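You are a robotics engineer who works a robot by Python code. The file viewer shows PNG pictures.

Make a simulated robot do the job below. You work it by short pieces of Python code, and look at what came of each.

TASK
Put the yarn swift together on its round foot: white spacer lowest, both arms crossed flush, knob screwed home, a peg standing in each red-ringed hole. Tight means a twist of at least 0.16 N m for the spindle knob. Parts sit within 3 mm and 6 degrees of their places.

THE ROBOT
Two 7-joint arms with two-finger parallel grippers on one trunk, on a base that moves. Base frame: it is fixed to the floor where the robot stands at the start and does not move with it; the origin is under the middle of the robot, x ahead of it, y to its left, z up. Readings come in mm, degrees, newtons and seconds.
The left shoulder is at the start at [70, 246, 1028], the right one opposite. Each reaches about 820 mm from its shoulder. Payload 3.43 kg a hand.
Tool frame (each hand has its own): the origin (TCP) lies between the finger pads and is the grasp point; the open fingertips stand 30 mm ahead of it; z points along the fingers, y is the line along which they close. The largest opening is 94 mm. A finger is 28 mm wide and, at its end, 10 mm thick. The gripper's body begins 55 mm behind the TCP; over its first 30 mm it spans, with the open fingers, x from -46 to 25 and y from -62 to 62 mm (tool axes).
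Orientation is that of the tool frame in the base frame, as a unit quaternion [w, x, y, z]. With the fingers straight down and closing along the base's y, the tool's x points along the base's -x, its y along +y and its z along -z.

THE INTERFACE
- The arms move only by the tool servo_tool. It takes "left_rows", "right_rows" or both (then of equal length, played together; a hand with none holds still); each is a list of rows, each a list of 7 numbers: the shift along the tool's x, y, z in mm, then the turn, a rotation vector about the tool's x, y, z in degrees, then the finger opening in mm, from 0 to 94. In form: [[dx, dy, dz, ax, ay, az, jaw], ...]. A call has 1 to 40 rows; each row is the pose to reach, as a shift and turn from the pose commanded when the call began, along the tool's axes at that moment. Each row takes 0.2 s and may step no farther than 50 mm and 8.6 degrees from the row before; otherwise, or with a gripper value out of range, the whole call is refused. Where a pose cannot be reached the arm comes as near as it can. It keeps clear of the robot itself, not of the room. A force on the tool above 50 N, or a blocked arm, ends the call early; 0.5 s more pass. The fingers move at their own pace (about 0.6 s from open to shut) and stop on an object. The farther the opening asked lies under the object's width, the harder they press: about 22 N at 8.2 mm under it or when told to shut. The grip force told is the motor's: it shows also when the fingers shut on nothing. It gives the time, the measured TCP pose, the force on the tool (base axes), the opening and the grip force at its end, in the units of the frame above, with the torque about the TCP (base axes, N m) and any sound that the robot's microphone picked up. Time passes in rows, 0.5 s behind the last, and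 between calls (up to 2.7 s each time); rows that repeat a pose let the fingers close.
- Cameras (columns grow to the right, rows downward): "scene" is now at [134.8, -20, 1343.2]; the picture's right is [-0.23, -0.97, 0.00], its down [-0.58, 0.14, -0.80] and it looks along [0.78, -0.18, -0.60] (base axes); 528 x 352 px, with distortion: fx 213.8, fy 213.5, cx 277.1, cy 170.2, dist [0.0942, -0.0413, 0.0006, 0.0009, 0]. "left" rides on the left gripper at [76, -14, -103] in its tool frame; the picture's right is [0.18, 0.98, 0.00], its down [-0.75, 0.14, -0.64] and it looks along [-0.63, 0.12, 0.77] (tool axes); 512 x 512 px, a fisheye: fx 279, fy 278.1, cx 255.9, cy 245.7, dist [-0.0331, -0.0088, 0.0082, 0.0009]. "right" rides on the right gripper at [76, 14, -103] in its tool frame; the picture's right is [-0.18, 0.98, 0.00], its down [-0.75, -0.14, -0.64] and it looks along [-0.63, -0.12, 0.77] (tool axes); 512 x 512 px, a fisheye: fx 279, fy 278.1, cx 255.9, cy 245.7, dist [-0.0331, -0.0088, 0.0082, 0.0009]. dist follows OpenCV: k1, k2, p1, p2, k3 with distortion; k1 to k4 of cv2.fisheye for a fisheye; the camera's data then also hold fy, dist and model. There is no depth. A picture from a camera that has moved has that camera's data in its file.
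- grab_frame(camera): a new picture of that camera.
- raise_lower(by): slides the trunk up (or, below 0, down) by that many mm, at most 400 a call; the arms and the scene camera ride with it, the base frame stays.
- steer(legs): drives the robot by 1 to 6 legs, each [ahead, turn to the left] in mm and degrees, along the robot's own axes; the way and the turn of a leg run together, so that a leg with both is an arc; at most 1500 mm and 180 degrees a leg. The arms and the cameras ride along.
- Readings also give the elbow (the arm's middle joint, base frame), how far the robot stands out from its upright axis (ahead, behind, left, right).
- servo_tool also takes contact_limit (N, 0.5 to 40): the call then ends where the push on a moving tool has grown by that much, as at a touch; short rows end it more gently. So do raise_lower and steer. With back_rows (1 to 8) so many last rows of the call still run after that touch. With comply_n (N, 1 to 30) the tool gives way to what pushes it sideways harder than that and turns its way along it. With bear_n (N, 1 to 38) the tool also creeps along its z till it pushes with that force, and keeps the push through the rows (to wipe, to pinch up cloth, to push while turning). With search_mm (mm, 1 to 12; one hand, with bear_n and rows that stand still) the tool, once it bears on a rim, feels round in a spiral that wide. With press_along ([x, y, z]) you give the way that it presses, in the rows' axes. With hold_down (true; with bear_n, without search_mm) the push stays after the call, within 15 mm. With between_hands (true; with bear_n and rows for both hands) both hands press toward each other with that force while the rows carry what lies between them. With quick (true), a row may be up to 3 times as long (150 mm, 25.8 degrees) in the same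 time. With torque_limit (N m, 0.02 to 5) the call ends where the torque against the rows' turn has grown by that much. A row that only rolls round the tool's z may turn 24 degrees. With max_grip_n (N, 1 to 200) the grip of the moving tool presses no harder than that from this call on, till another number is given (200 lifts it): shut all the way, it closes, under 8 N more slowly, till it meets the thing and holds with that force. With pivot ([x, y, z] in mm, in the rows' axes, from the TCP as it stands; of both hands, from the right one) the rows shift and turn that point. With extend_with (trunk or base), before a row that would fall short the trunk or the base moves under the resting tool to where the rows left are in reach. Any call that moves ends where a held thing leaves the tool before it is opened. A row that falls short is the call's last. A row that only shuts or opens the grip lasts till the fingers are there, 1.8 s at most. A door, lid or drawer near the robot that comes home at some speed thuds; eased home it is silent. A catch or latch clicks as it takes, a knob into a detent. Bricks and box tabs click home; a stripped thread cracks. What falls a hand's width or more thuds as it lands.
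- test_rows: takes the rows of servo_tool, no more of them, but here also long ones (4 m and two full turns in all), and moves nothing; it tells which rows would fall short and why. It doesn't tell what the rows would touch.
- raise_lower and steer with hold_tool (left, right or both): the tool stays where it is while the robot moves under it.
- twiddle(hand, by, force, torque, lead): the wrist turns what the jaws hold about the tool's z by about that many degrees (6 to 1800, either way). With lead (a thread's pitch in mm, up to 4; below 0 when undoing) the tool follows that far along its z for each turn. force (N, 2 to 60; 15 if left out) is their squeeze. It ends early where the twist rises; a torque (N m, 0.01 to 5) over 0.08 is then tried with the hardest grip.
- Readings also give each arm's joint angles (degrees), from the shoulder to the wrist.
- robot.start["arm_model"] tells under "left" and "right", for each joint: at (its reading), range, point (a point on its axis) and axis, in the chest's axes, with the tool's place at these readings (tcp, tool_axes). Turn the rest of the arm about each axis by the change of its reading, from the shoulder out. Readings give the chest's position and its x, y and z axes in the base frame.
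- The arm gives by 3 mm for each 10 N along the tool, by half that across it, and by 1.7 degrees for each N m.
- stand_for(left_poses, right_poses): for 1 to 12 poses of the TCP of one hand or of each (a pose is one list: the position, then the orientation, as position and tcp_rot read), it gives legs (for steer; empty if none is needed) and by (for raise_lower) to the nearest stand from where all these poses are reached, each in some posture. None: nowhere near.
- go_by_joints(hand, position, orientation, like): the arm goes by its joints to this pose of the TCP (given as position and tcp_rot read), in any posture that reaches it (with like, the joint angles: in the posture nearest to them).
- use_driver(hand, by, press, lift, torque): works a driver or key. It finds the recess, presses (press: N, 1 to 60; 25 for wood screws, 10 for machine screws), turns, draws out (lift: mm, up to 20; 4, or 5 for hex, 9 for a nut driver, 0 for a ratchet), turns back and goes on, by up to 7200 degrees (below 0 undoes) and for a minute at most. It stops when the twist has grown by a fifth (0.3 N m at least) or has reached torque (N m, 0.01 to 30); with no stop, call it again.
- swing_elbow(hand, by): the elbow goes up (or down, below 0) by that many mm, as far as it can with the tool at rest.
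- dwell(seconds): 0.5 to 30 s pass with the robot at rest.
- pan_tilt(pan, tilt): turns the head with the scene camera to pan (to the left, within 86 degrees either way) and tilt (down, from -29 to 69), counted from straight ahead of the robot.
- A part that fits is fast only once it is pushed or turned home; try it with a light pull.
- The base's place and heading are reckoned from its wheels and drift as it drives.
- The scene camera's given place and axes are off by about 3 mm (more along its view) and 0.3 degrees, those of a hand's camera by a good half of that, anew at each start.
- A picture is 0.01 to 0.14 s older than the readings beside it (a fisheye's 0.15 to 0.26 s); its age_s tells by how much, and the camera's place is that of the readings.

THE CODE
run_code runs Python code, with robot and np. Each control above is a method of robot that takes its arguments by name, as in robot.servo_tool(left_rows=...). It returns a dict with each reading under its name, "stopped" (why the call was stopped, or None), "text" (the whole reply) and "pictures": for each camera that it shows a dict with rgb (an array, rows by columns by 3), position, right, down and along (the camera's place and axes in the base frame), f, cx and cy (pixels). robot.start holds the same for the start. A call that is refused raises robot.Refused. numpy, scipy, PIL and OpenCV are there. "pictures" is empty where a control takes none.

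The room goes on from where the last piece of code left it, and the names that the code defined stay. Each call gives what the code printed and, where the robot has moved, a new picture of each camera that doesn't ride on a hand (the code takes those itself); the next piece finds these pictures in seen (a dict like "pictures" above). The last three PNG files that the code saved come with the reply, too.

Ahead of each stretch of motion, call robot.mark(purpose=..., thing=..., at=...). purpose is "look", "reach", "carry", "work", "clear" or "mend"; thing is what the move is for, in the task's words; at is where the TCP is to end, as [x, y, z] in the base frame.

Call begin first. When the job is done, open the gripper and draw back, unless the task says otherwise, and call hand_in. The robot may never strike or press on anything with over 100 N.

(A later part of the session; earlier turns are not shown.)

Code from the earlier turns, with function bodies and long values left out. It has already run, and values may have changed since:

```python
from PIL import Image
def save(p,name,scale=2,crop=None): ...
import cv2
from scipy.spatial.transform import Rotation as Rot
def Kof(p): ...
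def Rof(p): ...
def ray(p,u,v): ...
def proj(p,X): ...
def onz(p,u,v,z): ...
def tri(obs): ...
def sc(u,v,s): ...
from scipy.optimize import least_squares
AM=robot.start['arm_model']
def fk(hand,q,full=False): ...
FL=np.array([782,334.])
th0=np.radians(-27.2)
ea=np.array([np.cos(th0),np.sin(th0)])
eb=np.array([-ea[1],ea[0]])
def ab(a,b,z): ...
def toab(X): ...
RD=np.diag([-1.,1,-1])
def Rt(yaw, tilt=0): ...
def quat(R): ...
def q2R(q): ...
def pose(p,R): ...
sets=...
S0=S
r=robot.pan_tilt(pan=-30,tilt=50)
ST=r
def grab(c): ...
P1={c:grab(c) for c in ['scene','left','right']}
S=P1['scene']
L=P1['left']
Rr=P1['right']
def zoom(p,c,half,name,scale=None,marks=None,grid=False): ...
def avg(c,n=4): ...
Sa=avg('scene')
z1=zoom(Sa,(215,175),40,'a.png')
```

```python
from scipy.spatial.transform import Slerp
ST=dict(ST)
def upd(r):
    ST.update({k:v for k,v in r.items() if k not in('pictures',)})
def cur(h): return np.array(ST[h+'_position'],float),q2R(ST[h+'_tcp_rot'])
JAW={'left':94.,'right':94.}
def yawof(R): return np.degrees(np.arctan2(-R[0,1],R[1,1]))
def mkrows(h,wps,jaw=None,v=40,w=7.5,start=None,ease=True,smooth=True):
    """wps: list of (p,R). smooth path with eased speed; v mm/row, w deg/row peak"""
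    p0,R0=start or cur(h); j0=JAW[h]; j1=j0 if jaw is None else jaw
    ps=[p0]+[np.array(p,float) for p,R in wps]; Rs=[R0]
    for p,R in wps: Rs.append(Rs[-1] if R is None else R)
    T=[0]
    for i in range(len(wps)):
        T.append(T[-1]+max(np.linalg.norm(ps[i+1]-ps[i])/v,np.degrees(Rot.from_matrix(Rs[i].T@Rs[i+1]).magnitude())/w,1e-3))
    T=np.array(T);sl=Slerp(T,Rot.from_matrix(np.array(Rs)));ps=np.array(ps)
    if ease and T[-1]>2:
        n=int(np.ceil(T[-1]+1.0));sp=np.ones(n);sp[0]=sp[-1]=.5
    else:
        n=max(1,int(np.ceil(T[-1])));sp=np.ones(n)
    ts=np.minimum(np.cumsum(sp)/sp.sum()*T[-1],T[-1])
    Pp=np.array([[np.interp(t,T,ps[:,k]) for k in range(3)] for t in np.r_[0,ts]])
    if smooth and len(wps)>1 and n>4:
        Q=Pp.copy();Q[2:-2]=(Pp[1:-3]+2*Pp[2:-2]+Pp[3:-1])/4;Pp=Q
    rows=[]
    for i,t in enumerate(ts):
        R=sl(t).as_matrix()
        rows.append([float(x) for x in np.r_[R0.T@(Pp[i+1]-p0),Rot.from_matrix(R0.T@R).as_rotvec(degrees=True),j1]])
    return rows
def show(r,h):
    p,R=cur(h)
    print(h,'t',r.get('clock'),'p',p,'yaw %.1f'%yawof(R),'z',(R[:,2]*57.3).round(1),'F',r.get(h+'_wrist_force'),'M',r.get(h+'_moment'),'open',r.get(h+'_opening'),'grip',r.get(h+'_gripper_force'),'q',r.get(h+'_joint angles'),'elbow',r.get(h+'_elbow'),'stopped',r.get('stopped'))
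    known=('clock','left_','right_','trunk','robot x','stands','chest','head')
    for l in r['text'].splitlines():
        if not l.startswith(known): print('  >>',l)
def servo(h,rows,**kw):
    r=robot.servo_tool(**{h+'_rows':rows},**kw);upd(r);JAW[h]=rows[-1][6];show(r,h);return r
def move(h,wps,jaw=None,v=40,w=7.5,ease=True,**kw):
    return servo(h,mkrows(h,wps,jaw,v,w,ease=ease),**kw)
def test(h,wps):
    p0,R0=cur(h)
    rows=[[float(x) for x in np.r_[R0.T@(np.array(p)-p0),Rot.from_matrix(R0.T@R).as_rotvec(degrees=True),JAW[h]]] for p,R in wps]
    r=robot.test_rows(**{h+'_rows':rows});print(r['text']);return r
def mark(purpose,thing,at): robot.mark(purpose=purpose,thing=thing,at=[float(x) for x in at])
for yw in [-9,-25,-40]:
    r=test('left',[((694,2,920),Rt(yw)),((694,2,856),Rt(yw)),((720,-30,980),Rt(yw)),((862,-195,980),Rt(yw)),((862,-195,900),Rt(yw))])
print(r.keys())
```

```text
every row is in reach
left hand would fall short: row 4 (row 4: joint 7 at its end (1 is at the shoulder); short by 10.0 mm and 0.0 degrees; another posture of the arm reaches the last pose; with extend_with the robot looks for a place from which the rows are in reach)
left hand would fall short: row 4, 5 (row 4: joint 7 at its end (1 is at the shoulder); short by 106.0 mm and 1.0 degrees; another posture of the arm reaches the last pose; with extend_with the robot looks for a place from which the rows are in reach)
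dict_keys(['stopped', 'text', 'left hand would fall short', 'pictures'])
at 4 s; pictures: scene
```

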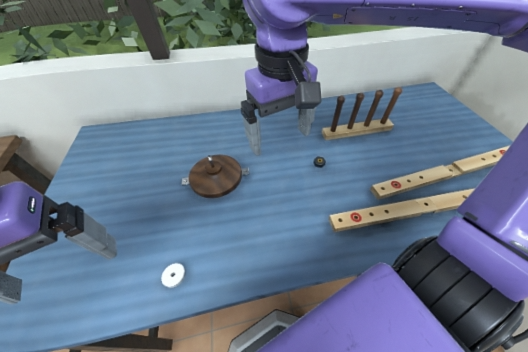

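```python
test('left',[((694,2,920),Rt(-3)),((694,2,856),Rt(-3)),((720,-30,980),Rt(-3)),((862,-195,980),Rt(-3)),((862,-195,900),Rt(-3))])
base=[((465,-722,950),Rt(69.5)),((465,-722,856),Rt(69.5)),((480,-690,980),Rt(69.5)),((862,-195,980),Rt(54)),((862,-195,910),Rt(54)),((862,-195,980),Rt(54))]
test('right',base[:3])
test('right',base)
test('right',base+[((467,-520,950),Rt(62.8)),((467,-520,856),Rt(62.8)),((467,-520,980),Rt(62.8)),((893,-217,980),Rt(-36)),((893,-217,910),Rt(-36))]);
```

```text
every row is in reach
right hand would fall short: row 1, 2, 3 (row 1: joint 1, 6 at its end (1 is at the shoulder); short by 334.0 mm and 51.0 degrees; another posture of the arm reaches the last pose; with extend_with the robot looks for a place from which the rows are in reach)
right hand would fall short: row 1, 2, 3, 4 (row 1: joint 1, 6 at its end (1 is at the shoulder); short by 334.0 mm and 51.0 degrees; another posture of the arm reaches the last pose; with extend_with the robot looks for a place from which the rows are in reach)
right hand would fall short: row 1, 2, 3, 4 (row 1: joint 1, 6 at its end (1 is at the shoulder); short by 334.0 mm and 51.0 degrees; another posture of the arm reaches the last pose; with extend_with the robot looks for a place from which the rows are in reach)
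at 4 s; pictures: scene
```

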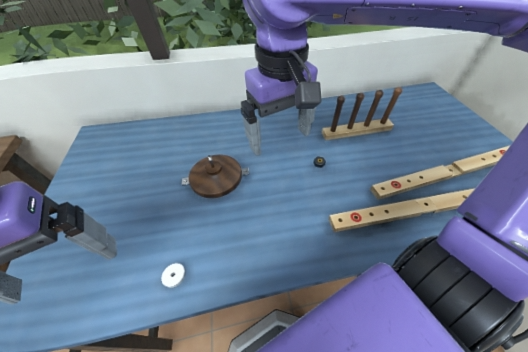

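```python
def chest(): return np.array(ST['chest position'],float),np.array(ST['chest axes'],float).T
def ik(hand,p,R,q0,fix=None,ch=None,reg=0.02):
    c,C=ch or chest();pt=C.T@(np.array(p)-c);Rc=C.T@R
    rg=np.array(AM[hand]['range']);q0=np.clip(np.array(q0,float),rg[:,0]+.01,rg[:,1]-.01)
    def f(q):
        a,B=fk(hand,q)
        e=[a-pt,Rot.from_matrix(B@Rc.T).as_rotvec()*300,(q-q0)*reg]
        if fix: e.append([(q[fix[0]]-fix[1])*2])
        return np.concatenate(e)
    s=least_squares(f,q0,bounds=(rg[:,0],rg[:,1]),max_nfev=40)
    el=C@fk(hand,s.x,True)[2][3]+c
    return s.x,np.linalg.norm(s.fun[:6]),el
q0=ST['right_joint angles']
for n,(p,R) in dict(a2hov=((465,-722,950),Rt(69.5)),a2=((465,-722,856),Rt(69.5)),a1=((467,-520,856),Rt(62.8)),a1hov=((467,-520,980),Rt(62.8)),foot=((862,-195,930),Rt(54))).items():
    print(n);q=q0
    for q1 in [169,150,130,110,90,70,50]:
        q,e,el=ik('right',p,R,q,fix=(0,q1));print('  ',q.round(),round(e,1),el.round())
```

```text
a2hov
   [ 141.  120.   78.   96.  -39. -164.  -33.] 55.0 [ 267. -534.  930.]
   [ 132.  120.   84.   97.  -34. -164.  -31.] 36.0 [ 251. -532.  946.]
   [ 122.  119.   91.   98.  -29. -164.  -30.] 16.4 [ 239. -532.  967.]
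   [ 110.  118.   98.   97.  -28. -159.  -34.] 0.0 [ 230. -532.  993.]
   [  90.  121.  108.   97.  -35. -138.  -50.] 0.0 [ 214. -524. 1037.]
   [  70.  125.  116.   97.  -36. -121.  -62.] 0.0 [ 208. -512. 1089.]
   [  50.  132.  121.   97.  -32. -104.  -75.] 0.0 [ 219. -494. 1151.]
a2
   [ 152.  131.   67.   98.  -52. -164.  -39.] 27.8 [ 272. -507.  874.]
   [ 144.  129.   71.  100.  -45. -164.  -36.] 9.0 [ 255. -510.  891.]
   [ 130.  126.   76.  100.  -50. -148.  -46.] 0.0 [ 230. -513.  927.]
   [ 110.  124.   84.  100.  -53. -129.  -57.] 0.0 [ 209. -515.  977.]
   [  90.  124.   93.  100.  -52. -114.  -65.] 0.0 [ 201. -515. 1029.]
   [  70.  125.  101.  100.  -49. -100.  -73.] 0.0 [ 206. -512. 1082.]
   [ 50. 129. 108. 100. -43. -86. -82.] 0.0 [ 225. -506. 1137.]
a1
   [ 135.  147.   69.  143.  -34. -164.   -0.] 33.9 [ 197. -438.  860.]
   [ 131.  147.   72.  144.  -31. -164.    0.] 19.5 [ 187. -438.  872.]
   [ 127.  145.   76.  144.  -27. -164.    2.] 3.3 [ 179. -444.  890.]
   [ 110.  142.   84.  144.  -43. -136.  -19.] 0.4 [ 152. -451.  953.]
   [  90.  142.   94.  144.  -49. -113.  -33.] 0.4 [ 139. -449. 1030.]
   [ 70. 144. 104. 144. -51. -93. -44.] 0.4 [ 147. -440. 1109.]
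   [ 52. 147. 112. 143. -49. -77. -52.] 7.3 [ 179. -434. 1177.]
a1hov
   [ 124.  132.   94.  140.   -7. -164.   12.] 61.0 [ 199. -493.  933.]
   [ 118.  132.  100.  140.   -4. -164.   12.] 44.2 [ 189. -491.  950.]
   [ 112.  132.  105.  139.   -1. -164.   12.] 26.2 [ 181. -490.  971.]
   [ 105.  131.  111.  137.    3. -164.   11.] 7.5 [ 177. -491.  994.]
   [  90.  135.  120.  137.  -11. -143.  -10.] 0.0 [ 160. -475. 1042.]
   [  70.  145.  129.  137.  -19. -118.  -34.] 0.0 [ 147. -432. 1122.]
   [  59.  147.  133.  134.  -20. -109.  -41.] 17.2 [ 166. -427. 1164.]
foot
   [155. -23.   7.  90.  40. -72. -36.] 14.5 [ 536. -192. 1255.]
   [150. -17.  11.  85.  30. -73. -30.] 0.0 [ 554. -222. 1251.]
   [130.  17.  51.  85. -23. -88.  11.] 0.0 [ 595. -384. 1196.]
   [ 110.   26.   79.   85.  -37. -108.   29.] 0.0 [ 618. -425. 1115.]
   [  90.   25.  105.   85.  -43. -132.   45.] 0.0 [ 633. -426. 1035.]
   [  74.   19.  127.   86.  -36. -164.   68.] 4.3 [ 639. -399.  965.]
   [  69.   19.  131.   89.  -40. -164.   67.] 22.0 [ 633. -398.  942.]
at 4 s; pictures: none, as the robot has not moved
```

```python
for n,(p,R) in dict(a2hov=((465,-722,950),Rt(69.5)),a2=((465,-722,856),Rt(69.5)),a1=((467,-520,856),Rt(62.8)),a1hov=((467,-520,980),Rt(62.8)),a1b=((432,-587,856),Rt(-117)),a1bhov=((432,-587,960),Rt(-117)),knob=((711,-452,862),Rt(-20))).items():
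    print(n);q=[165,30,-10,100,0,-70,-70 if 'b' not in n else 80]
    for q1 in [169,160,150,130,110,90]:
        q,e,el=ik('right',p,R,q,fix=(0,q1));print('  ',q.round(),round(e,1),el.round())
```

```text
a2hov
   [ 169.   21.  -69.   97.   23.  -71. -131.] 0.0 [ 417. -421. 1281.]
   [ 160.   18.  -73.   97.   36.  -72. -140.] 0.0 [ 458. -415. 1275.]
   [ 150.   15.  -78.   97.   50.  -76. -147.] 0.0 [ 501. -410. 1259.]
   [ 130.   13.  -88.   97.   78.  -90. -156.] 0.0 [ 573. -411. 1204.]
   [ 110.   14.  -98.   97.  106. -111. -155.] 0.0 [ 616. -422. 1125.]
   [  90.   18. -108.   97.  140. -138. -142.] 0.0 [ 622. -444. 1037.]
a2
   [ 169.   31.  -66.  100.   12.  -54. -132.] 0.0 [ 406. -465. 1254.]
   [ 160.   28.  -67.  100.   26.  -55. -142.] 0.0 [ 445. -457. 1252.]
   [ 150.   24.  -70.  100.   42.  -58. -152.] 0.0 [ 488. -449. 1241.]
   [ 130.   19.  -76.  100.   73.  -72. -163.] 0.0 [ 564. -437. 1192.]
   [ 110.   15.  -84.  100.   99.  -91. -165.] 0.0 [ 614. -430. 1118.]
   [  90.   15.  -93.  100.  127. -114. -157.] 0.0 [ 631. -430. 1029.]
a1
   [ 169.   -2.  -61.  144.   29.  -39. -139.] 0.4 [ 444. -314. 1310.]
   [ 160.   -6.  -64.  144.   46.  -44. -152.] 0.4 [ 490. -298. 1296.]
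   [ 150.  -11.  -67.  144.   62.  -52. -161.] 0.4 [ 536. -282. 1272.]
   [ 130.  -18.  -75.  144.   86.  -70. -167.] 0.4 [ 609. -260. 1204.]
   [ 110.  -21.  -84.  144.  104.  -91. -166.] 0.4 [ 653. -251. 1121.]
   [  90.  -22.  -94.  144.  124. -113. -158.] 0.4 [ 668. -252. 1030.]
a1hov
   [ 169.  -23.  -70.  137.   41.  -74. -132.] 0.0 [ 455. -210. 1298.]
   [ 161.  -23.  -75.  136.   48.  -77. -138.] 6.3 [ 488. -214. 1288.]
   [ 152.  -23.  -81.  135.   58.  -82. -144.] 13.0 [ 527. -221. 1270.]
   [ 129.  -23.  -97.  134.   79.  -99. -152.] 14.1 [ 605. -234. 1204.]
   [ 110.  -23. -109.  136.   96. -115. -152.] 0.4 [ 647. -240. 1131.]
   [  90.  -14. -120.  137.  123. -143. -142.] 0.0 [ 670. -285. 1043.]
a1b
   [169.  10. -71. 133.  23. -41.  37.] 0.0 [ 429. -369. 1301.]
   [160.   7. -72. 133.  40. -45.  25.] 0.0 [ 473. -362. 1292.]
   [150.   4. -75. 133.  56. -51.  15.] 0.0 [ 520. -355. 1272.]
   [130.  -1. -80. 133.  81. -69.   6.] 0.0 [ 597. -345. 1210.]
   [110.  -3. -87. 133. 103. -89.   7.] 0.0 [ 647. -341. 1125.]
   [  90.   -3.  -94.  133.  125. -113.   15.] 0.0 [ 664. -344. 1029.]
a1bhov
   [169.  -6. -76. 128.  33. -66.  42.] 0.0 [ 441. -293. 1312.]
   [160.  -8. -80. 128.  44. -69.  34.] 0.0 [ 484. -290. 1299.]
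   [150.  -9. -85. 128.  56. -75.  27.] 0.0 [ 527. -291. 1278.]
   [130.  -9. -95. 128.  78. -90.  19.] 0.0 [ 600. -304. 1216.]
   [ 110.   -6. -105.  128.  100. -110.   18.] 0.0 [ 646. -329. 1134.]
   [  90.    1. -113.  128.  128. -138.   29.] 0.0 [ 658. -365. 1039.]
knob
   [167.  47.  -0. 119. -38. -68.  54.] 3.0 [ 417. -505. 1214.]
   [160.   7. -16. 118.  10. -47.   7.] 0.1 [ 494. -349. 1287.]
   [150. -17. -29. 118.  54. -56. -22.] 0.0 [ 551. -240. 1258.]
   [142. -23. -37. 115.  67. -65. -28.] 14.7 [ 580. -219. 1227.]
   [135. -23. -42. 112.  73. -70. -29.] 34.1 [ 600. -225. 1207.]
   [127. -23. -50. 107.  82. -79. -30.] 57.2 [ 622. -231. 1178.]
at 4 s; pictures: none, as the robot has not moved
```

```python
mark('reach','white spacer',(694,2,857))
r=move('left',[((694,3,900),Rt(-3))],jaw=66)
L2=avg('left');save(L2,'left.png',2)
print(L2['position'])
```

```text
left t 5.6 p [692.7   2.2 898.6] yaw -2.9 z [  0.1  -0.  -57.3] F [0.3, -0.8, -0.8] M [-0.01, -0.01, 0.01] open 65.8 grip 0.0 q [127.0, 39.3, 68.9, 131.5, 87.7, 89.5, -116.3] elbow [683.6, 329.7, 1165.3] stopped None
  >> left joints allow a turn about the tool's z of: [50.0, -290.0]
[ 615.2   -7.4 1002.2]
at 6 s; pictures: scene, left.png
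```

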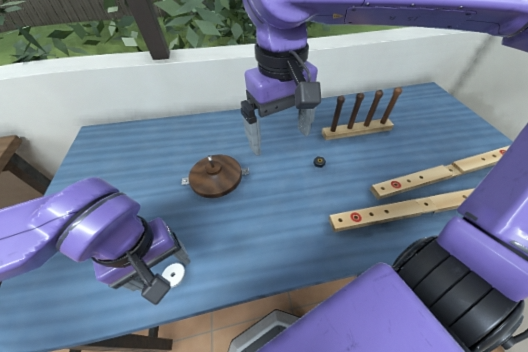

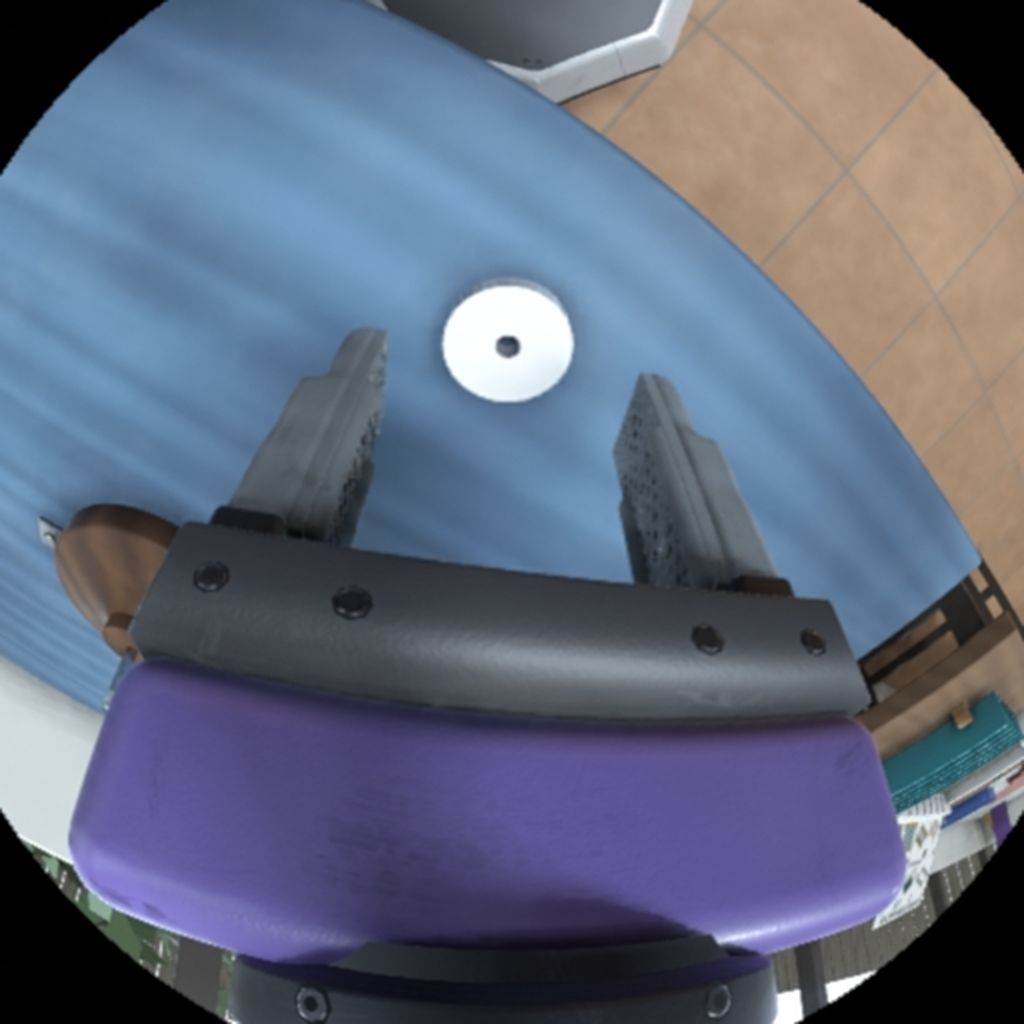

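```python
from scipy import ndimage as ndi
def circ(c,r,n=60): 
    a=np.linspace(0,2*np.pi,n,endpoint=False);return np.c_[c[0]+r*np.cos(a),c[1]+r*np.sin(a),np.full(n,c[2])]
def edgefit(p,c,r,chan=None,sign=-1,span=3,n=72,it=3,ang=None):
    """fit a horizontal circle at height c[2] to image edges; sign -1: darker outward"""
    g=p['rgb'].astype(float);g=g[...,0] if chan is None else chan(g)
    c=np.array(c,float)
    for k in range(it):
        pts=[]
        for a in (np.linspace(0,2*np.pi,n,endpoint=False) if ang is None else np.radians(ang)):
            rs=np.linspace(max(r-span,.2),r+span,41);X=np.c_[c[0]+rs*np.cos(a),c[1]+rs*np.sin(a),np.full(41,c[2])]
            uv=proj(p,X);s=ndi.map_coordinates(g,[uv[:,1],uv[:,0]],order=1)
            d=ndi.gaussian_filter1d(s,2,order=1,mode='nearest')*sign;i=np.argmax(d);pts.append(X[i,:2])
        pts=np.array(pts)
        s=least_squares(lambda x:np.hypot(*(pts-x[:2]).T)-x[2],[c[0],c[1],r],loss='soft_l1',f_scale=.2)
        c[:2]=s.x[:2];r=s.x[2]
    return c,round(r,2),round(float(np.median(abs(s.fun))),2)
obs=[]
for p in [L,L2,Rr,Sa]:
    c,rr,e=edgefit(p,(694,2,834),22,span=5);print(c,rr,e);obs.append((p,*proj(p,c)[0]))
print(tri(obs[:2]),tri(obs[1:3]),tri(obs))
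c,rr,e=edgefit(L2,(694,2,834),22,span=5)
zoom(L2,(254,170),45,'a.png',marks=[proj(L2,circ(c,rr)),proj(L2,circ(c-[0,0,8],rr))])
```

```text
[692.76   3.   834.  ] 22.09 0.24
[692.52   1.85 834.  ] 21.53 0.0
[695.51   2.25 834.  ] 21.95 0.24
[696.28   0.27 834.  ] 22.25 0.25
(array([693.69,   2.2 , 830.93]), [0.3, 0.3]) (array([694.49,   2.34, 832.8 ]), [1.3, 1.3]) (array([694.46,   1.8 , 833.44]), [1.8, 1.5, 1.3, 2.4])
a.png origin 209 125 scale 11
at 6 s; pictures: a.png
```

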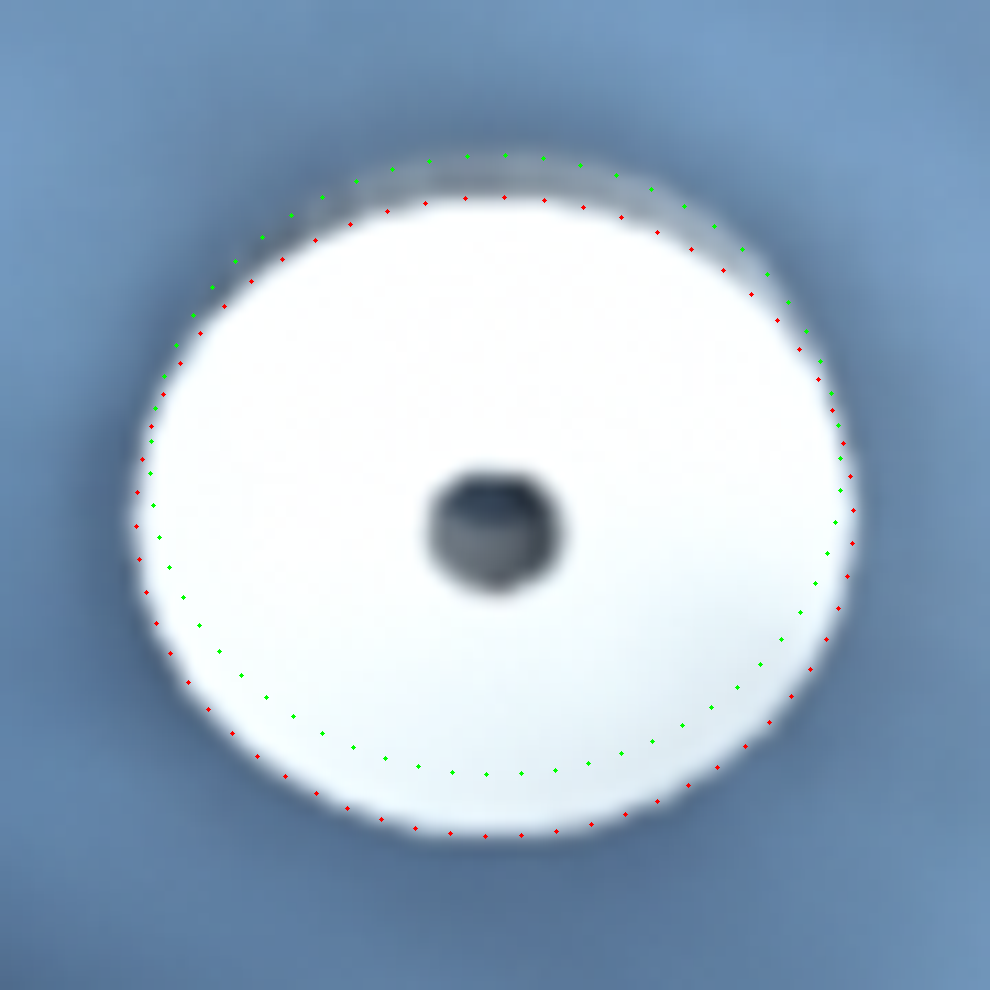

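```python
mark('reach','white spacer',(693.7,2.2,854))
r=move('left',[((693.7,2.2,854),Rt(-3))],jaw=58,v=8,ease=False,contact_limit=5)
L3=avg('left')
c,rr,e=edgefit(L3,(694,2,831),22,span=4);print(c,rr,e);obs.append((L3,*proj(L3,c)[0]))
print(tri([obs[0],obs[1],obs[4]]))
def grip(h,jaw,n=1,**kw): return servo(h,[[0,0,0,0,0,0,jaw]]*n,**kw)
zoom(L3,(256,200),110,'a.png')
```

```text
left t 7.9 p [695.    2.5 855.9] yaw -3.0 z [  0.    0.1 -57.3] F [0.7, 0.0, -0.9] M [0.05, -0.02, -0.02] open 57.9 grip 0.0 q [122.5, 37.9, 64.8, 132.3, 82.5, 83.9, -111.8] elbow [699.7, 319.8, 1149.8] stopped None
  >> left joints allow a turn about the tool's z of: [60.0, -290.0]
[692.9    1.46 831.  ] 21.54 0.01
(array([694.14,   1.91, 829.3 ]), [0.3, 0.5, 0.4])
a.png origin 146 90 scale 4
at 8 s; pictures: scene, a.png
```

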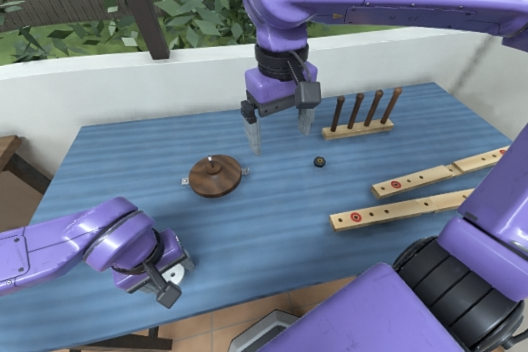

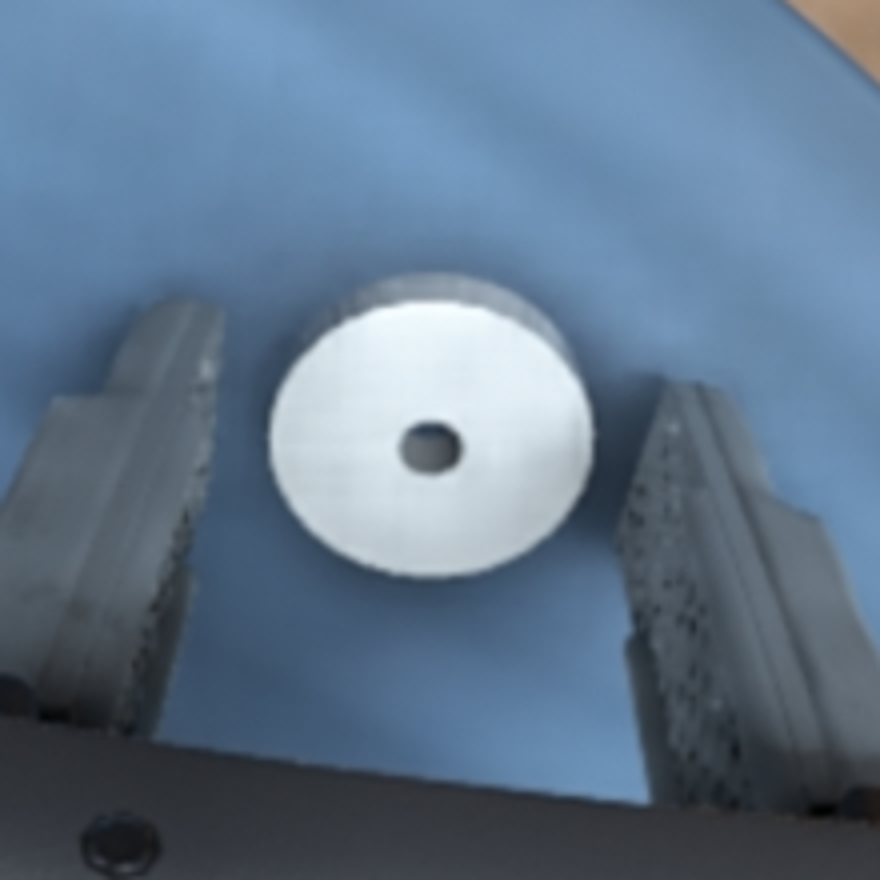

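```python
CMD={'left':(np.array([695.,2.7,855.6]),Rt(-3)),'right':cur('right')}
def servo(h,rows,resync=False,**kw):
    r=robot.servo_tool(**{h+'_rows':rows},**kw);upd(r);JAW[h]=rows[-1][6]
    p0,R0=CMD[h]
    if r['stopped'] or resync or any(k in kw for k in('bear_n','comply_n','pivot')): CMD[h]=cur(h)
    else: CMD[h]=(p0+R0@np.array(rows[-1][:3]),R0@Rot.from_rotvec(rows[-1][3:6],degrees=True).as_matrix())
    show(r,h);print('  meas-cmd',cur(h)[0]-CMD[h][0]);return r
def move(h,wps,jaw=None,v=40,w=7.5,ease=True,**kw):
    return servo(h,mkrows(h,wps,jaw,v,w,start=CMD[h],ease=ease),**kw)
mark('reach','white spacer',(694.3,2.2,851.5))
r=move('left',[((694.3,2.2,851.5),Rt(-3))],v=2.2,ease=False,contact_limit=4)
r=grip('left',0)
L4=avg('left');T4=cur('left')
zoom(L4,(256,200),110,'a.png')
```

```text
left t 8.7 p [692.6   2.  852.5] yaw -2.9 z [  0.    0.1 -57.3] F [-0.4, 0.1, 0.6] M [-0.02, -0.04, -0.01] open 57.9 grip 0.1 q [122.1, 37.7, 64.6, 132.6, 82.1, 83.5, -111.2] elbow [695.0, 320.4, 1150.6] stopped None
  >> left joints allow a turn about the tool's z of: [60.0, -290.0]
  meas-cmd [-1.7 -0.2  1. ]
left t 9.7 p [692.6   1.8 852.3] yaw -2.9 z [  0.    0.1 -57.3] F [1.2, 0.0, 0.1] M [0.02, -0.01, 0.01] open 42.1 grip 22.1 q [122.1, 37.7, 64.6, 132.6, 82.1, 83.5, -111.2] elbow [696.9, 319.8, 1148.5] stopped None
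  >> left joints allow a turn about the tool's z of: [60.0, -290.0]
  meas-cmd [-1.7 -0.4  0.8]
a.png origin 146 90 scale 4
at 10 s; pictures: scene, a.png
```

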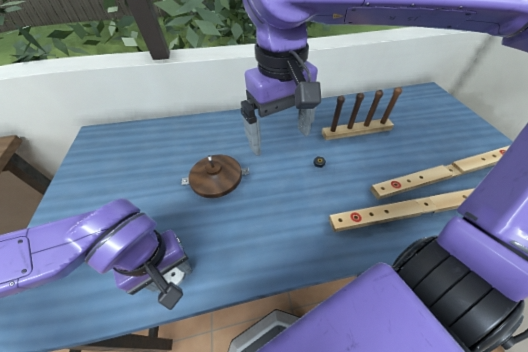

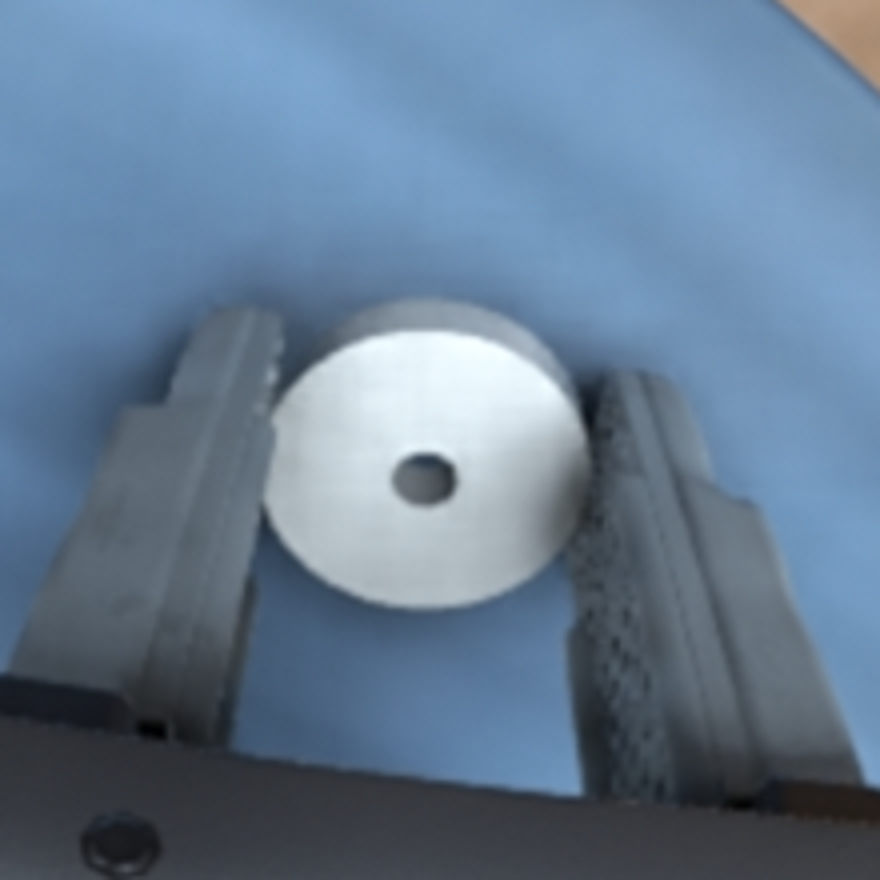

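```python
mark('carry','white spacer',(862,-195,900))
r=move('left',[((700,-3,920),Rt(-3)),((770,-55,990),Rt(-3)),((850,-125,1012),Rt(-3))])
L5=avg('left');T5=cur('left');save(L5,'left.png',2)
z5=zoom(L5,proj(L5,(862,-195,870))[0],80,'a.png')
```

```text
left t 12.1 p [ 850.2 -126.  1012.8] yaw -3.0 z [  0.    0.  -57.3] F [1.2, -0.2, 0.2] M [0.05, 0.01, 0.0] open 42.1 grip 21.6 q [126.3, 7.6, 69.8, 72.6, 93.8, 107.9, -150.1] elbow [699.7, 174.7, 1191.9] stopped None
  >> left joints allow a turn about the tool's z of: [20.0, -320.0]
  meas-cmd [ 0.2 -1.   0.8]
a.png origin 99 64 scale 6
at 12 s; pictures: scene, left.png, a.png
```

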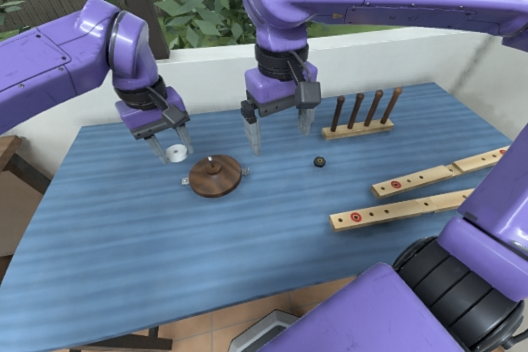

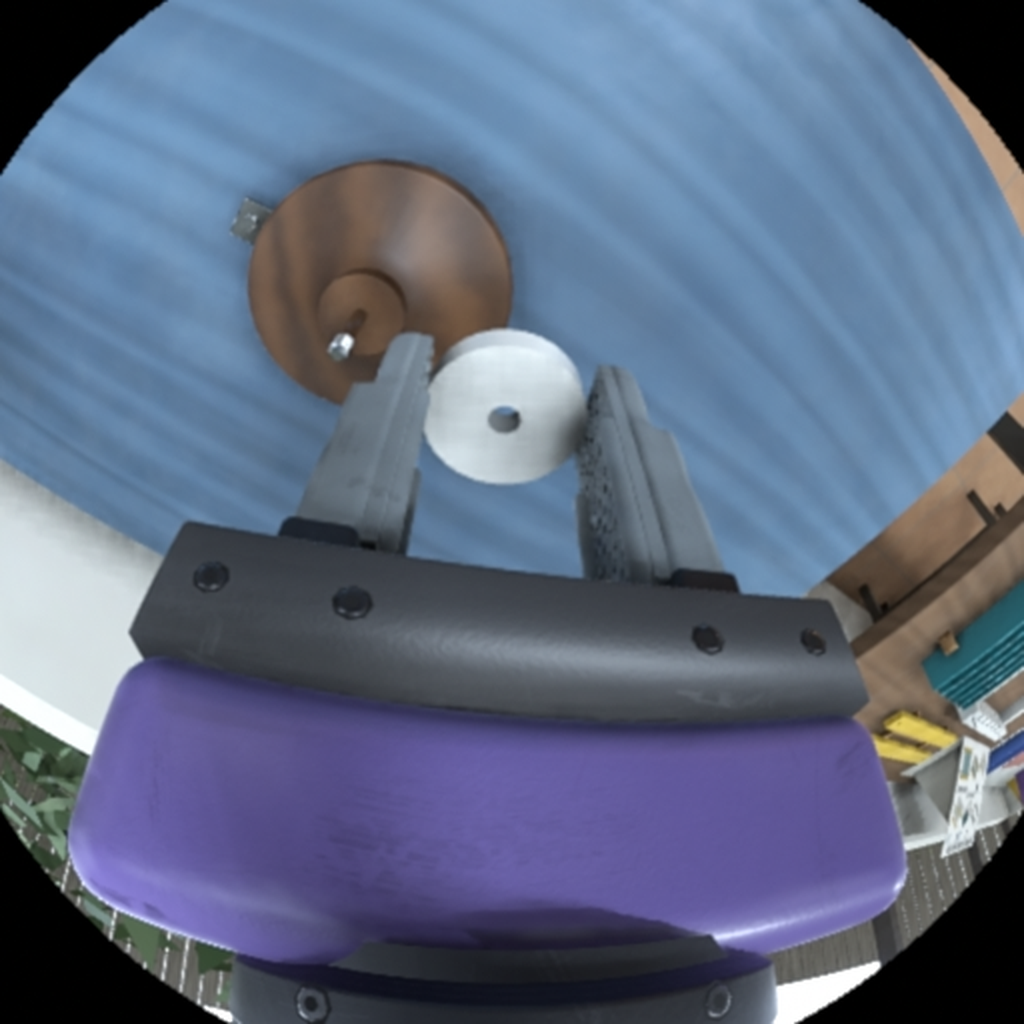

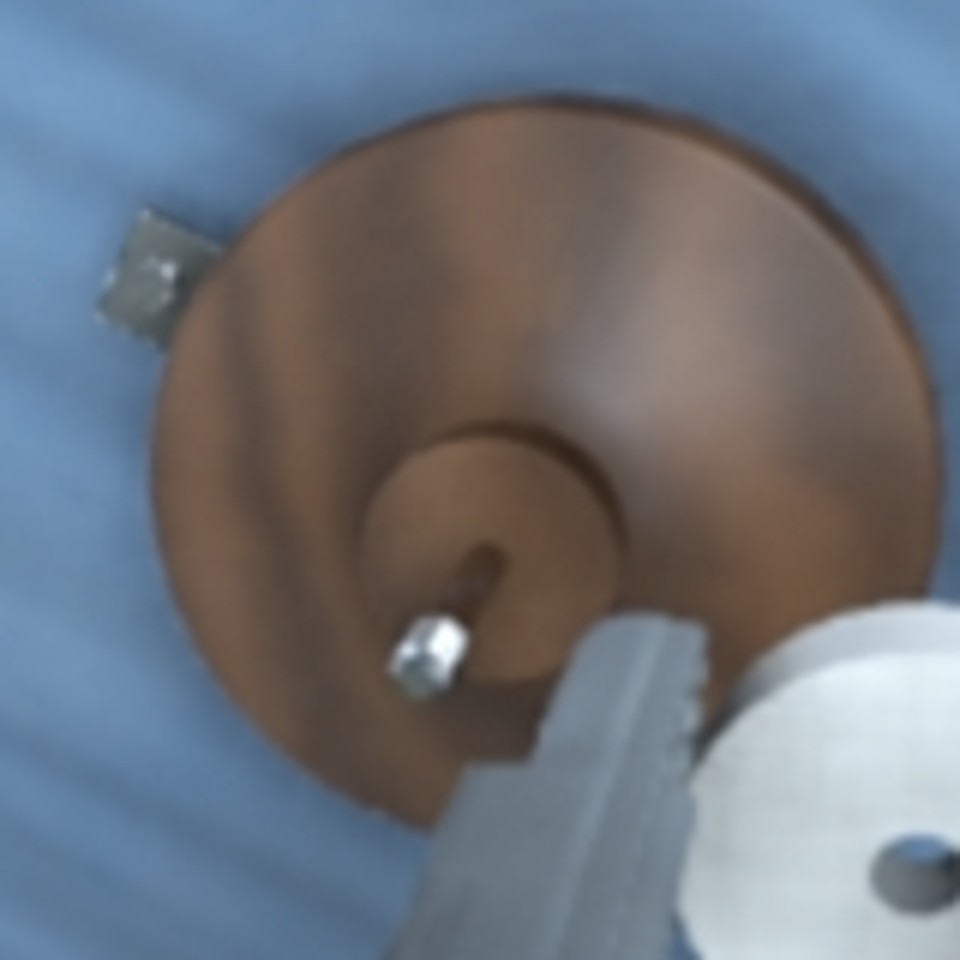

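```python
print('tip',tri([(L5,*z5(415,673)),(Sa,*z1(410,255))]))
print('hub',tri([(L5,*z5(488,562)),(Sa,*z1(455,380))]))
for z in [870,875,880]:
    print(edgefit(L5,onz(L5,*z5(488,562),z),21,span=2,ang=np.arange(90,300,6)))
def totool(T,X): return T[1].T@(np.array(X)-T[0])
for dz in [22,23,24]:
    c,rr,e=edgefit(L5,T5[0]-[0,0,dz],22,span=2);c2,r2,e2=edgefit(L5,c,4.5,span=2,sign=1);print(totool(T5,c),rr,e,totool(T5,c2),r2)
```

```text
tip (array([ 872.55, -193.73,  917.7 ]), [1.3, 1.3])
hub (array([ 873.22, -193.77,  875.72]), [1.4, 1.4])
(array([ 875.54, -194.02,  870.  ]), np.float64(21.33), 0.11)
(array([ 873.4 , -192.83,  875.  ]), np.float64(20.87), 0.12)
(array([ 871.31, -191.61,  880.  ]), np.float64(20.45), 0.11)
[-0.45 -0.47 22.  ] 21.71 0.18 [-0.39 -0.54 22.  ] 4.21
[-1.07 -0.37 23.  ] 21.89 0.2 [-1.02 -0.43 23.  ] 4.24
[-1.7  -0.27 24.  ] 22.06 0.19 [-1.65 -0.33 24.  ] 4.28
at 12 s; pictures: none, as the robot has not moved
```

```python
mark('carry','white spacer',(872,-193,906))
r=move('left',[((873,-193,1012),Rt(-3))],v=25)
L6=avg('left');T6=cur('left')
z6=zoom(L6,proj(L6,(873,-193,917))[0],70,'a.png')
```

```text
left t 13.5 p [ 871.8 -192.4 1014.4] yaw -2.9 z [ -0.1   0.2 -57.3] F [0.8, 0.0, -0.2] M [0.01, 0.03, 0.02] open 42.1 grip 22.0 q [121.4, -10.3, 67.4, 45.9, 93.2, 114.5, -160.4] elbow [689.4, 85.2, 1165.3] stopped None
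  >> left joints allow a turn about the tool's z of: [10.0, -330.0]
  meas-cmd [-1.2  0.6  2.4]
a.png origin 185 86 scale 7
at 14 s; pictures: scene, a.png
```

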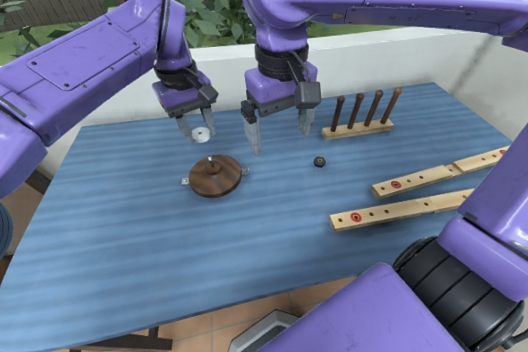

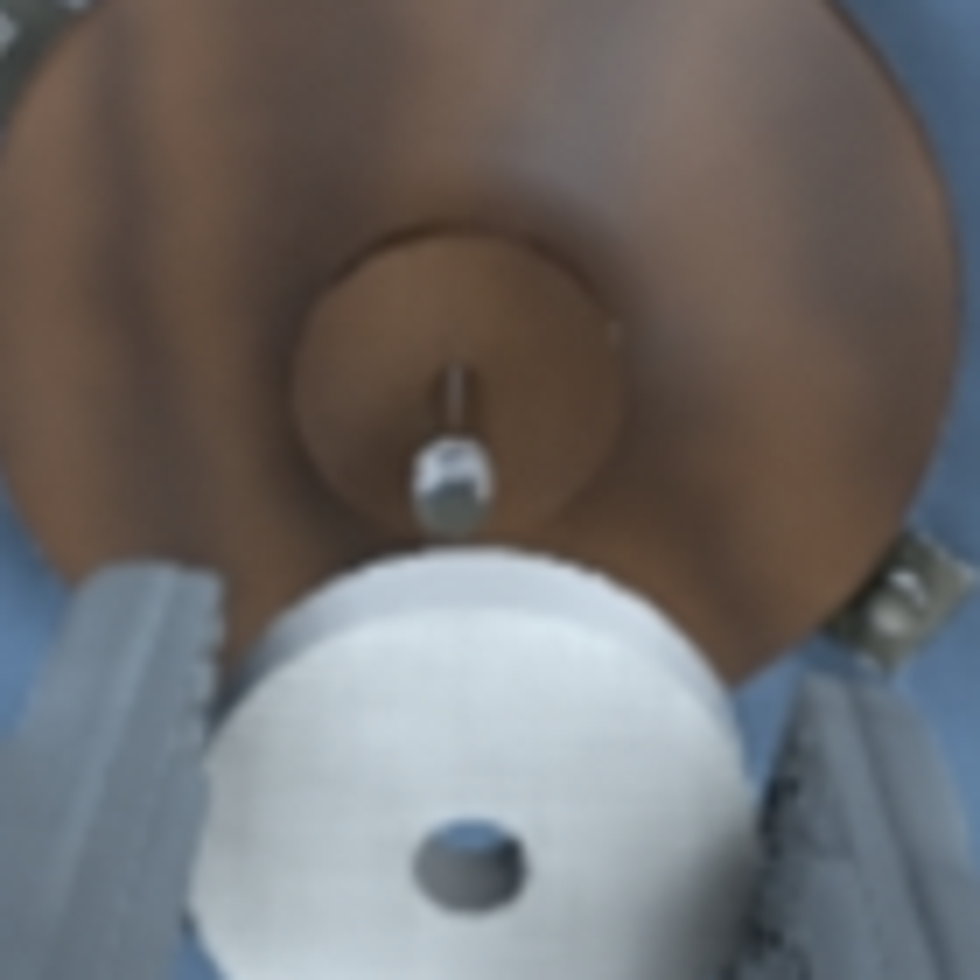

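```python
print('tip',tri([(L5,*z5(416,674)),(L6,*z6(451,508))]))
c5=edgefit(L5,(873,-193,875),21,span=2,ang=np.arange(90,300,6));c6=edgefit(L6,(873,-193,875),21,span=2,ang=np.arange(60,310,6));print(c5,c6)
print('hub',tri([(L5,*proj(L5,c5[0])[0]),(L6,*proj(L6,c6[0])[0])]))
for z in [912,917,922]: print(onz(L6,*z6(451,508),z),onz(L5,*z5(416,674),z))
br=lambda g:g[...,0]-g[...,2]
for z in [833,838]:
    print(edgefit(L5,(873,-193,z),74,chan=br,span=4,ang=np.arange(230,335,4)),edgefit(L6,(873,-193,z),74,chan=br,span=4,ang=np.r_[np.arange(-80,-45,3),np.arange(70,100,3),np.arange(35,50,3)]))
```

```text
tip (array([ 880.96, -196.84,  901.7 ]), [0.4, 0.4])
(array([ 873.45, -192.82,  875.  ]), np.float64(20.89), 0.12) (array([ 873.9 , -196.39,  875.  ]), np.float64(19.82), 0.49)
hub (array([ 878.36, -195.93,  862.47]), [0.4, 0.4])
[ 877.19 -197.03  912.  ] [ 875.34 -193.91  912.  ]
[ 875.18 -197.17  917.  ] [ 872.8  -192.46  917.  ]
[ 873.17 -197.32  922.  ] [ 870.26 -191.01  922.  ]
(array([ 879.31, -195.44,  833.  ]), np.float64(75.41), 0.12) (array([ 879.31, -197.1 ,  833.  ]), np.float64(75.51), 0.18)
(array([ 877.26, -194.14,  838.  ]), np.float64(74.29), 0.09) (array([ 878.91, -196.96,  838.  ]), np.float64(73.9), 0.13)
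at 14 s; pictures: none, as the robot has not moved
```

```python
mark('carry','white spacer',(877.7,-196.5,896))
r=move('left',[((877.7,-196.5,955),Rt(-3))],v=25)
L7=avg('left');T7=cur('left')
for z in [833,838]:
    print(edgefit(L7,(879,-197,z),75,chan=br,span=4,ang=np.r_[np.arange(-102,-70,3),np.arange(74,100,3)]))
print(edgefit(L7,(879,-197,862),22,span=2,ang=np.arange(110,260,6)))
z7=zoom(L7,(256,180),130,'a.png',marks=[proj(L7,circ((879,-197,835),75)),proj(L7,circ((879,-197,862),22))])
Sb=avg('scene');zoom(Sb,(210,155),40,'b.png')
```

```text
left t 14.8 p [ 878.8 -197.1  956.6] yaw -2.9 z [ -0.1   0.2 -57.3] F [-0.9, -0.3, -0.9] M [0.01, -0.01, 0.04] open 42.1 grip 21.9 q [116.0, -8.7, 67.7, 50.6, 92.2, 106.7, -154.0] elbow [701.2, 88.4, 1144.0] stopped None
  >> left joints allow a turn about the tool's z of: [10.0, -330.0]
  meas-cmd [ 1.1 -0.6  1.6]
(array([ 877.38, -196.43,  833.  ]), np.float64(74.66), 0.1)
(array([ 875.79, -196.66,  838.  ]), np.float64(72.99), 0.03)
(array([ 877.26, -196.51,  862.  ]), np.float64(21.46), 0.1)
a.png origin 126 50 scale 3
b.png origin 170 115 scale 12
at 15 s; pictures: scene, a.png, b.png
```

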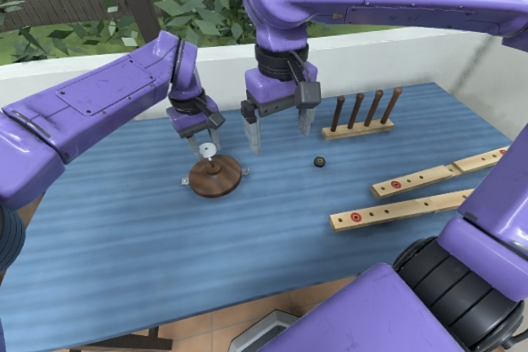

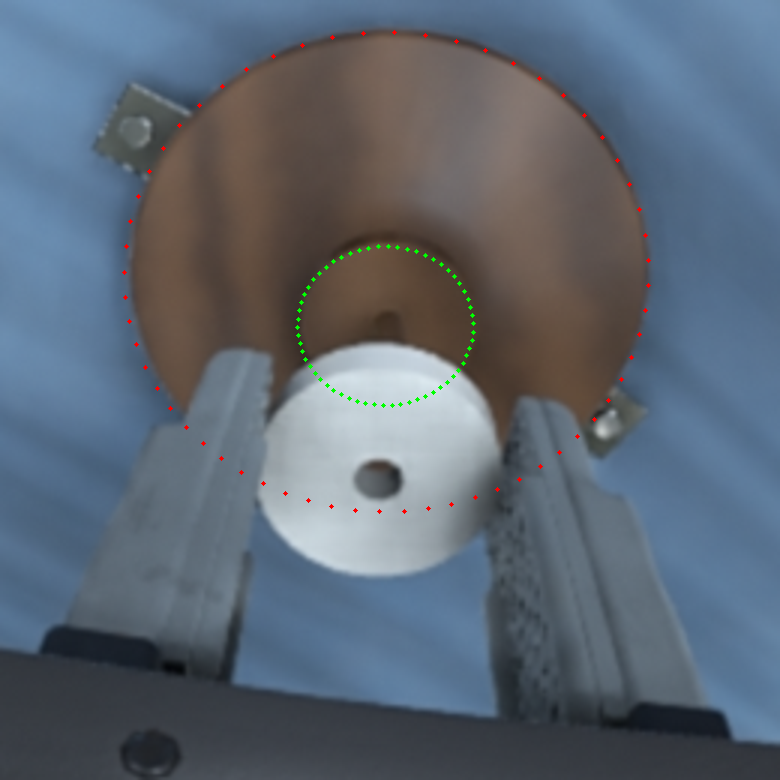

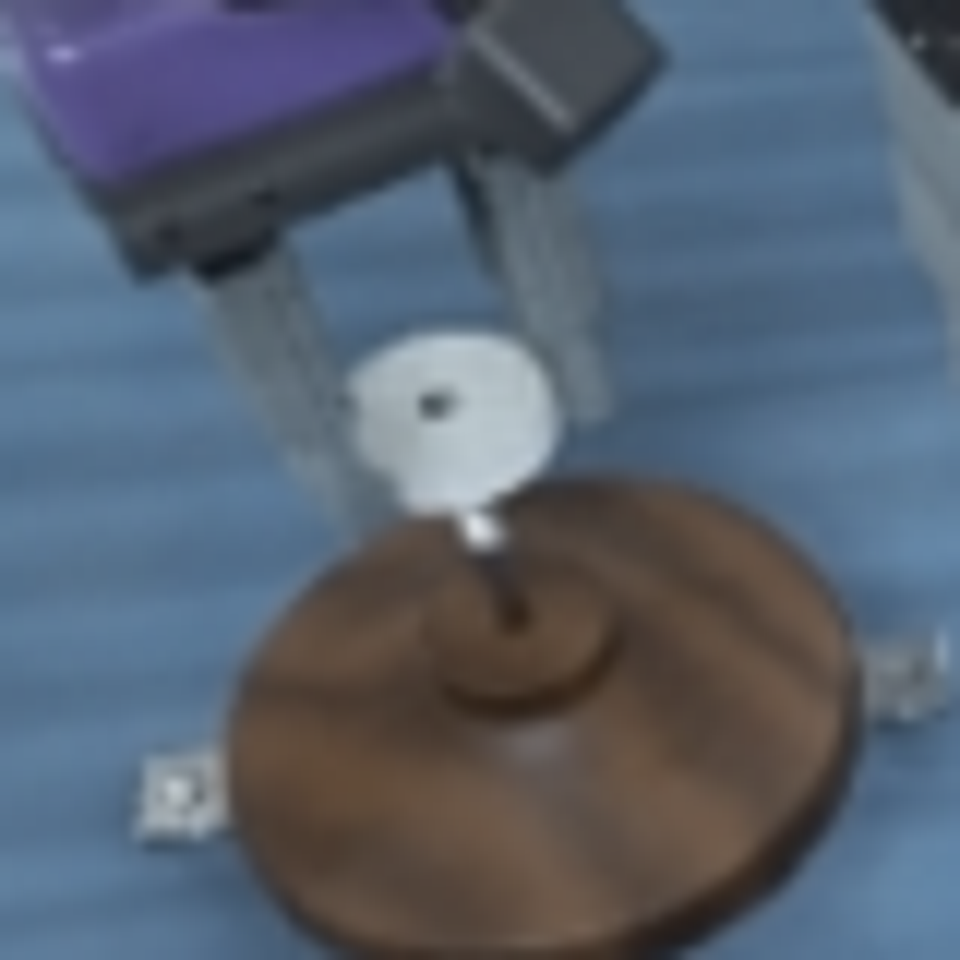

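```python
mark('carry','white spacer',(876.2,-195.6,894))
r=move('left',[((876.2,-195.6,947),Rt(-3)),((876.2,-195.6,890),Rt(-3))],v=4,ease=False,contact_limit=5)
L8=avg('left');T8=cur('left')
z8=zoom(L8,(256,200),100,'a.png')
```

```text
left t 16.5 p [ 875.2 -195.6  942.4] yaw -2.9 z [ -0.1   0.2 -57.3] F [0.1, 0.4, 0.1] M [0.01, -0.01, -0.02] open 42.1 grip 22.2 q [114.8, -7.7, 67.8, 52.9, 91.9, 104.4, -151.8] elbow [706.6, 91.5, 1138.0] stopped stopped in row 6 (left hand): the force on the tool changed by as much as was asked; the commanded pose now lies on the row's line, as far along as the tool got
  >> left joints allow a turn about the tool's z of: [20.0, -320.0]
  >> stopped in row 6 (left hand): the force on the tool changed by as much as was asked; the commanded pose now lies on the row's line, as far along as the tool got
  meas-cmd [0. 0. 0.]
a.png origin 156 100 scale 5
at 17 s; pictures: scene, a.png
```

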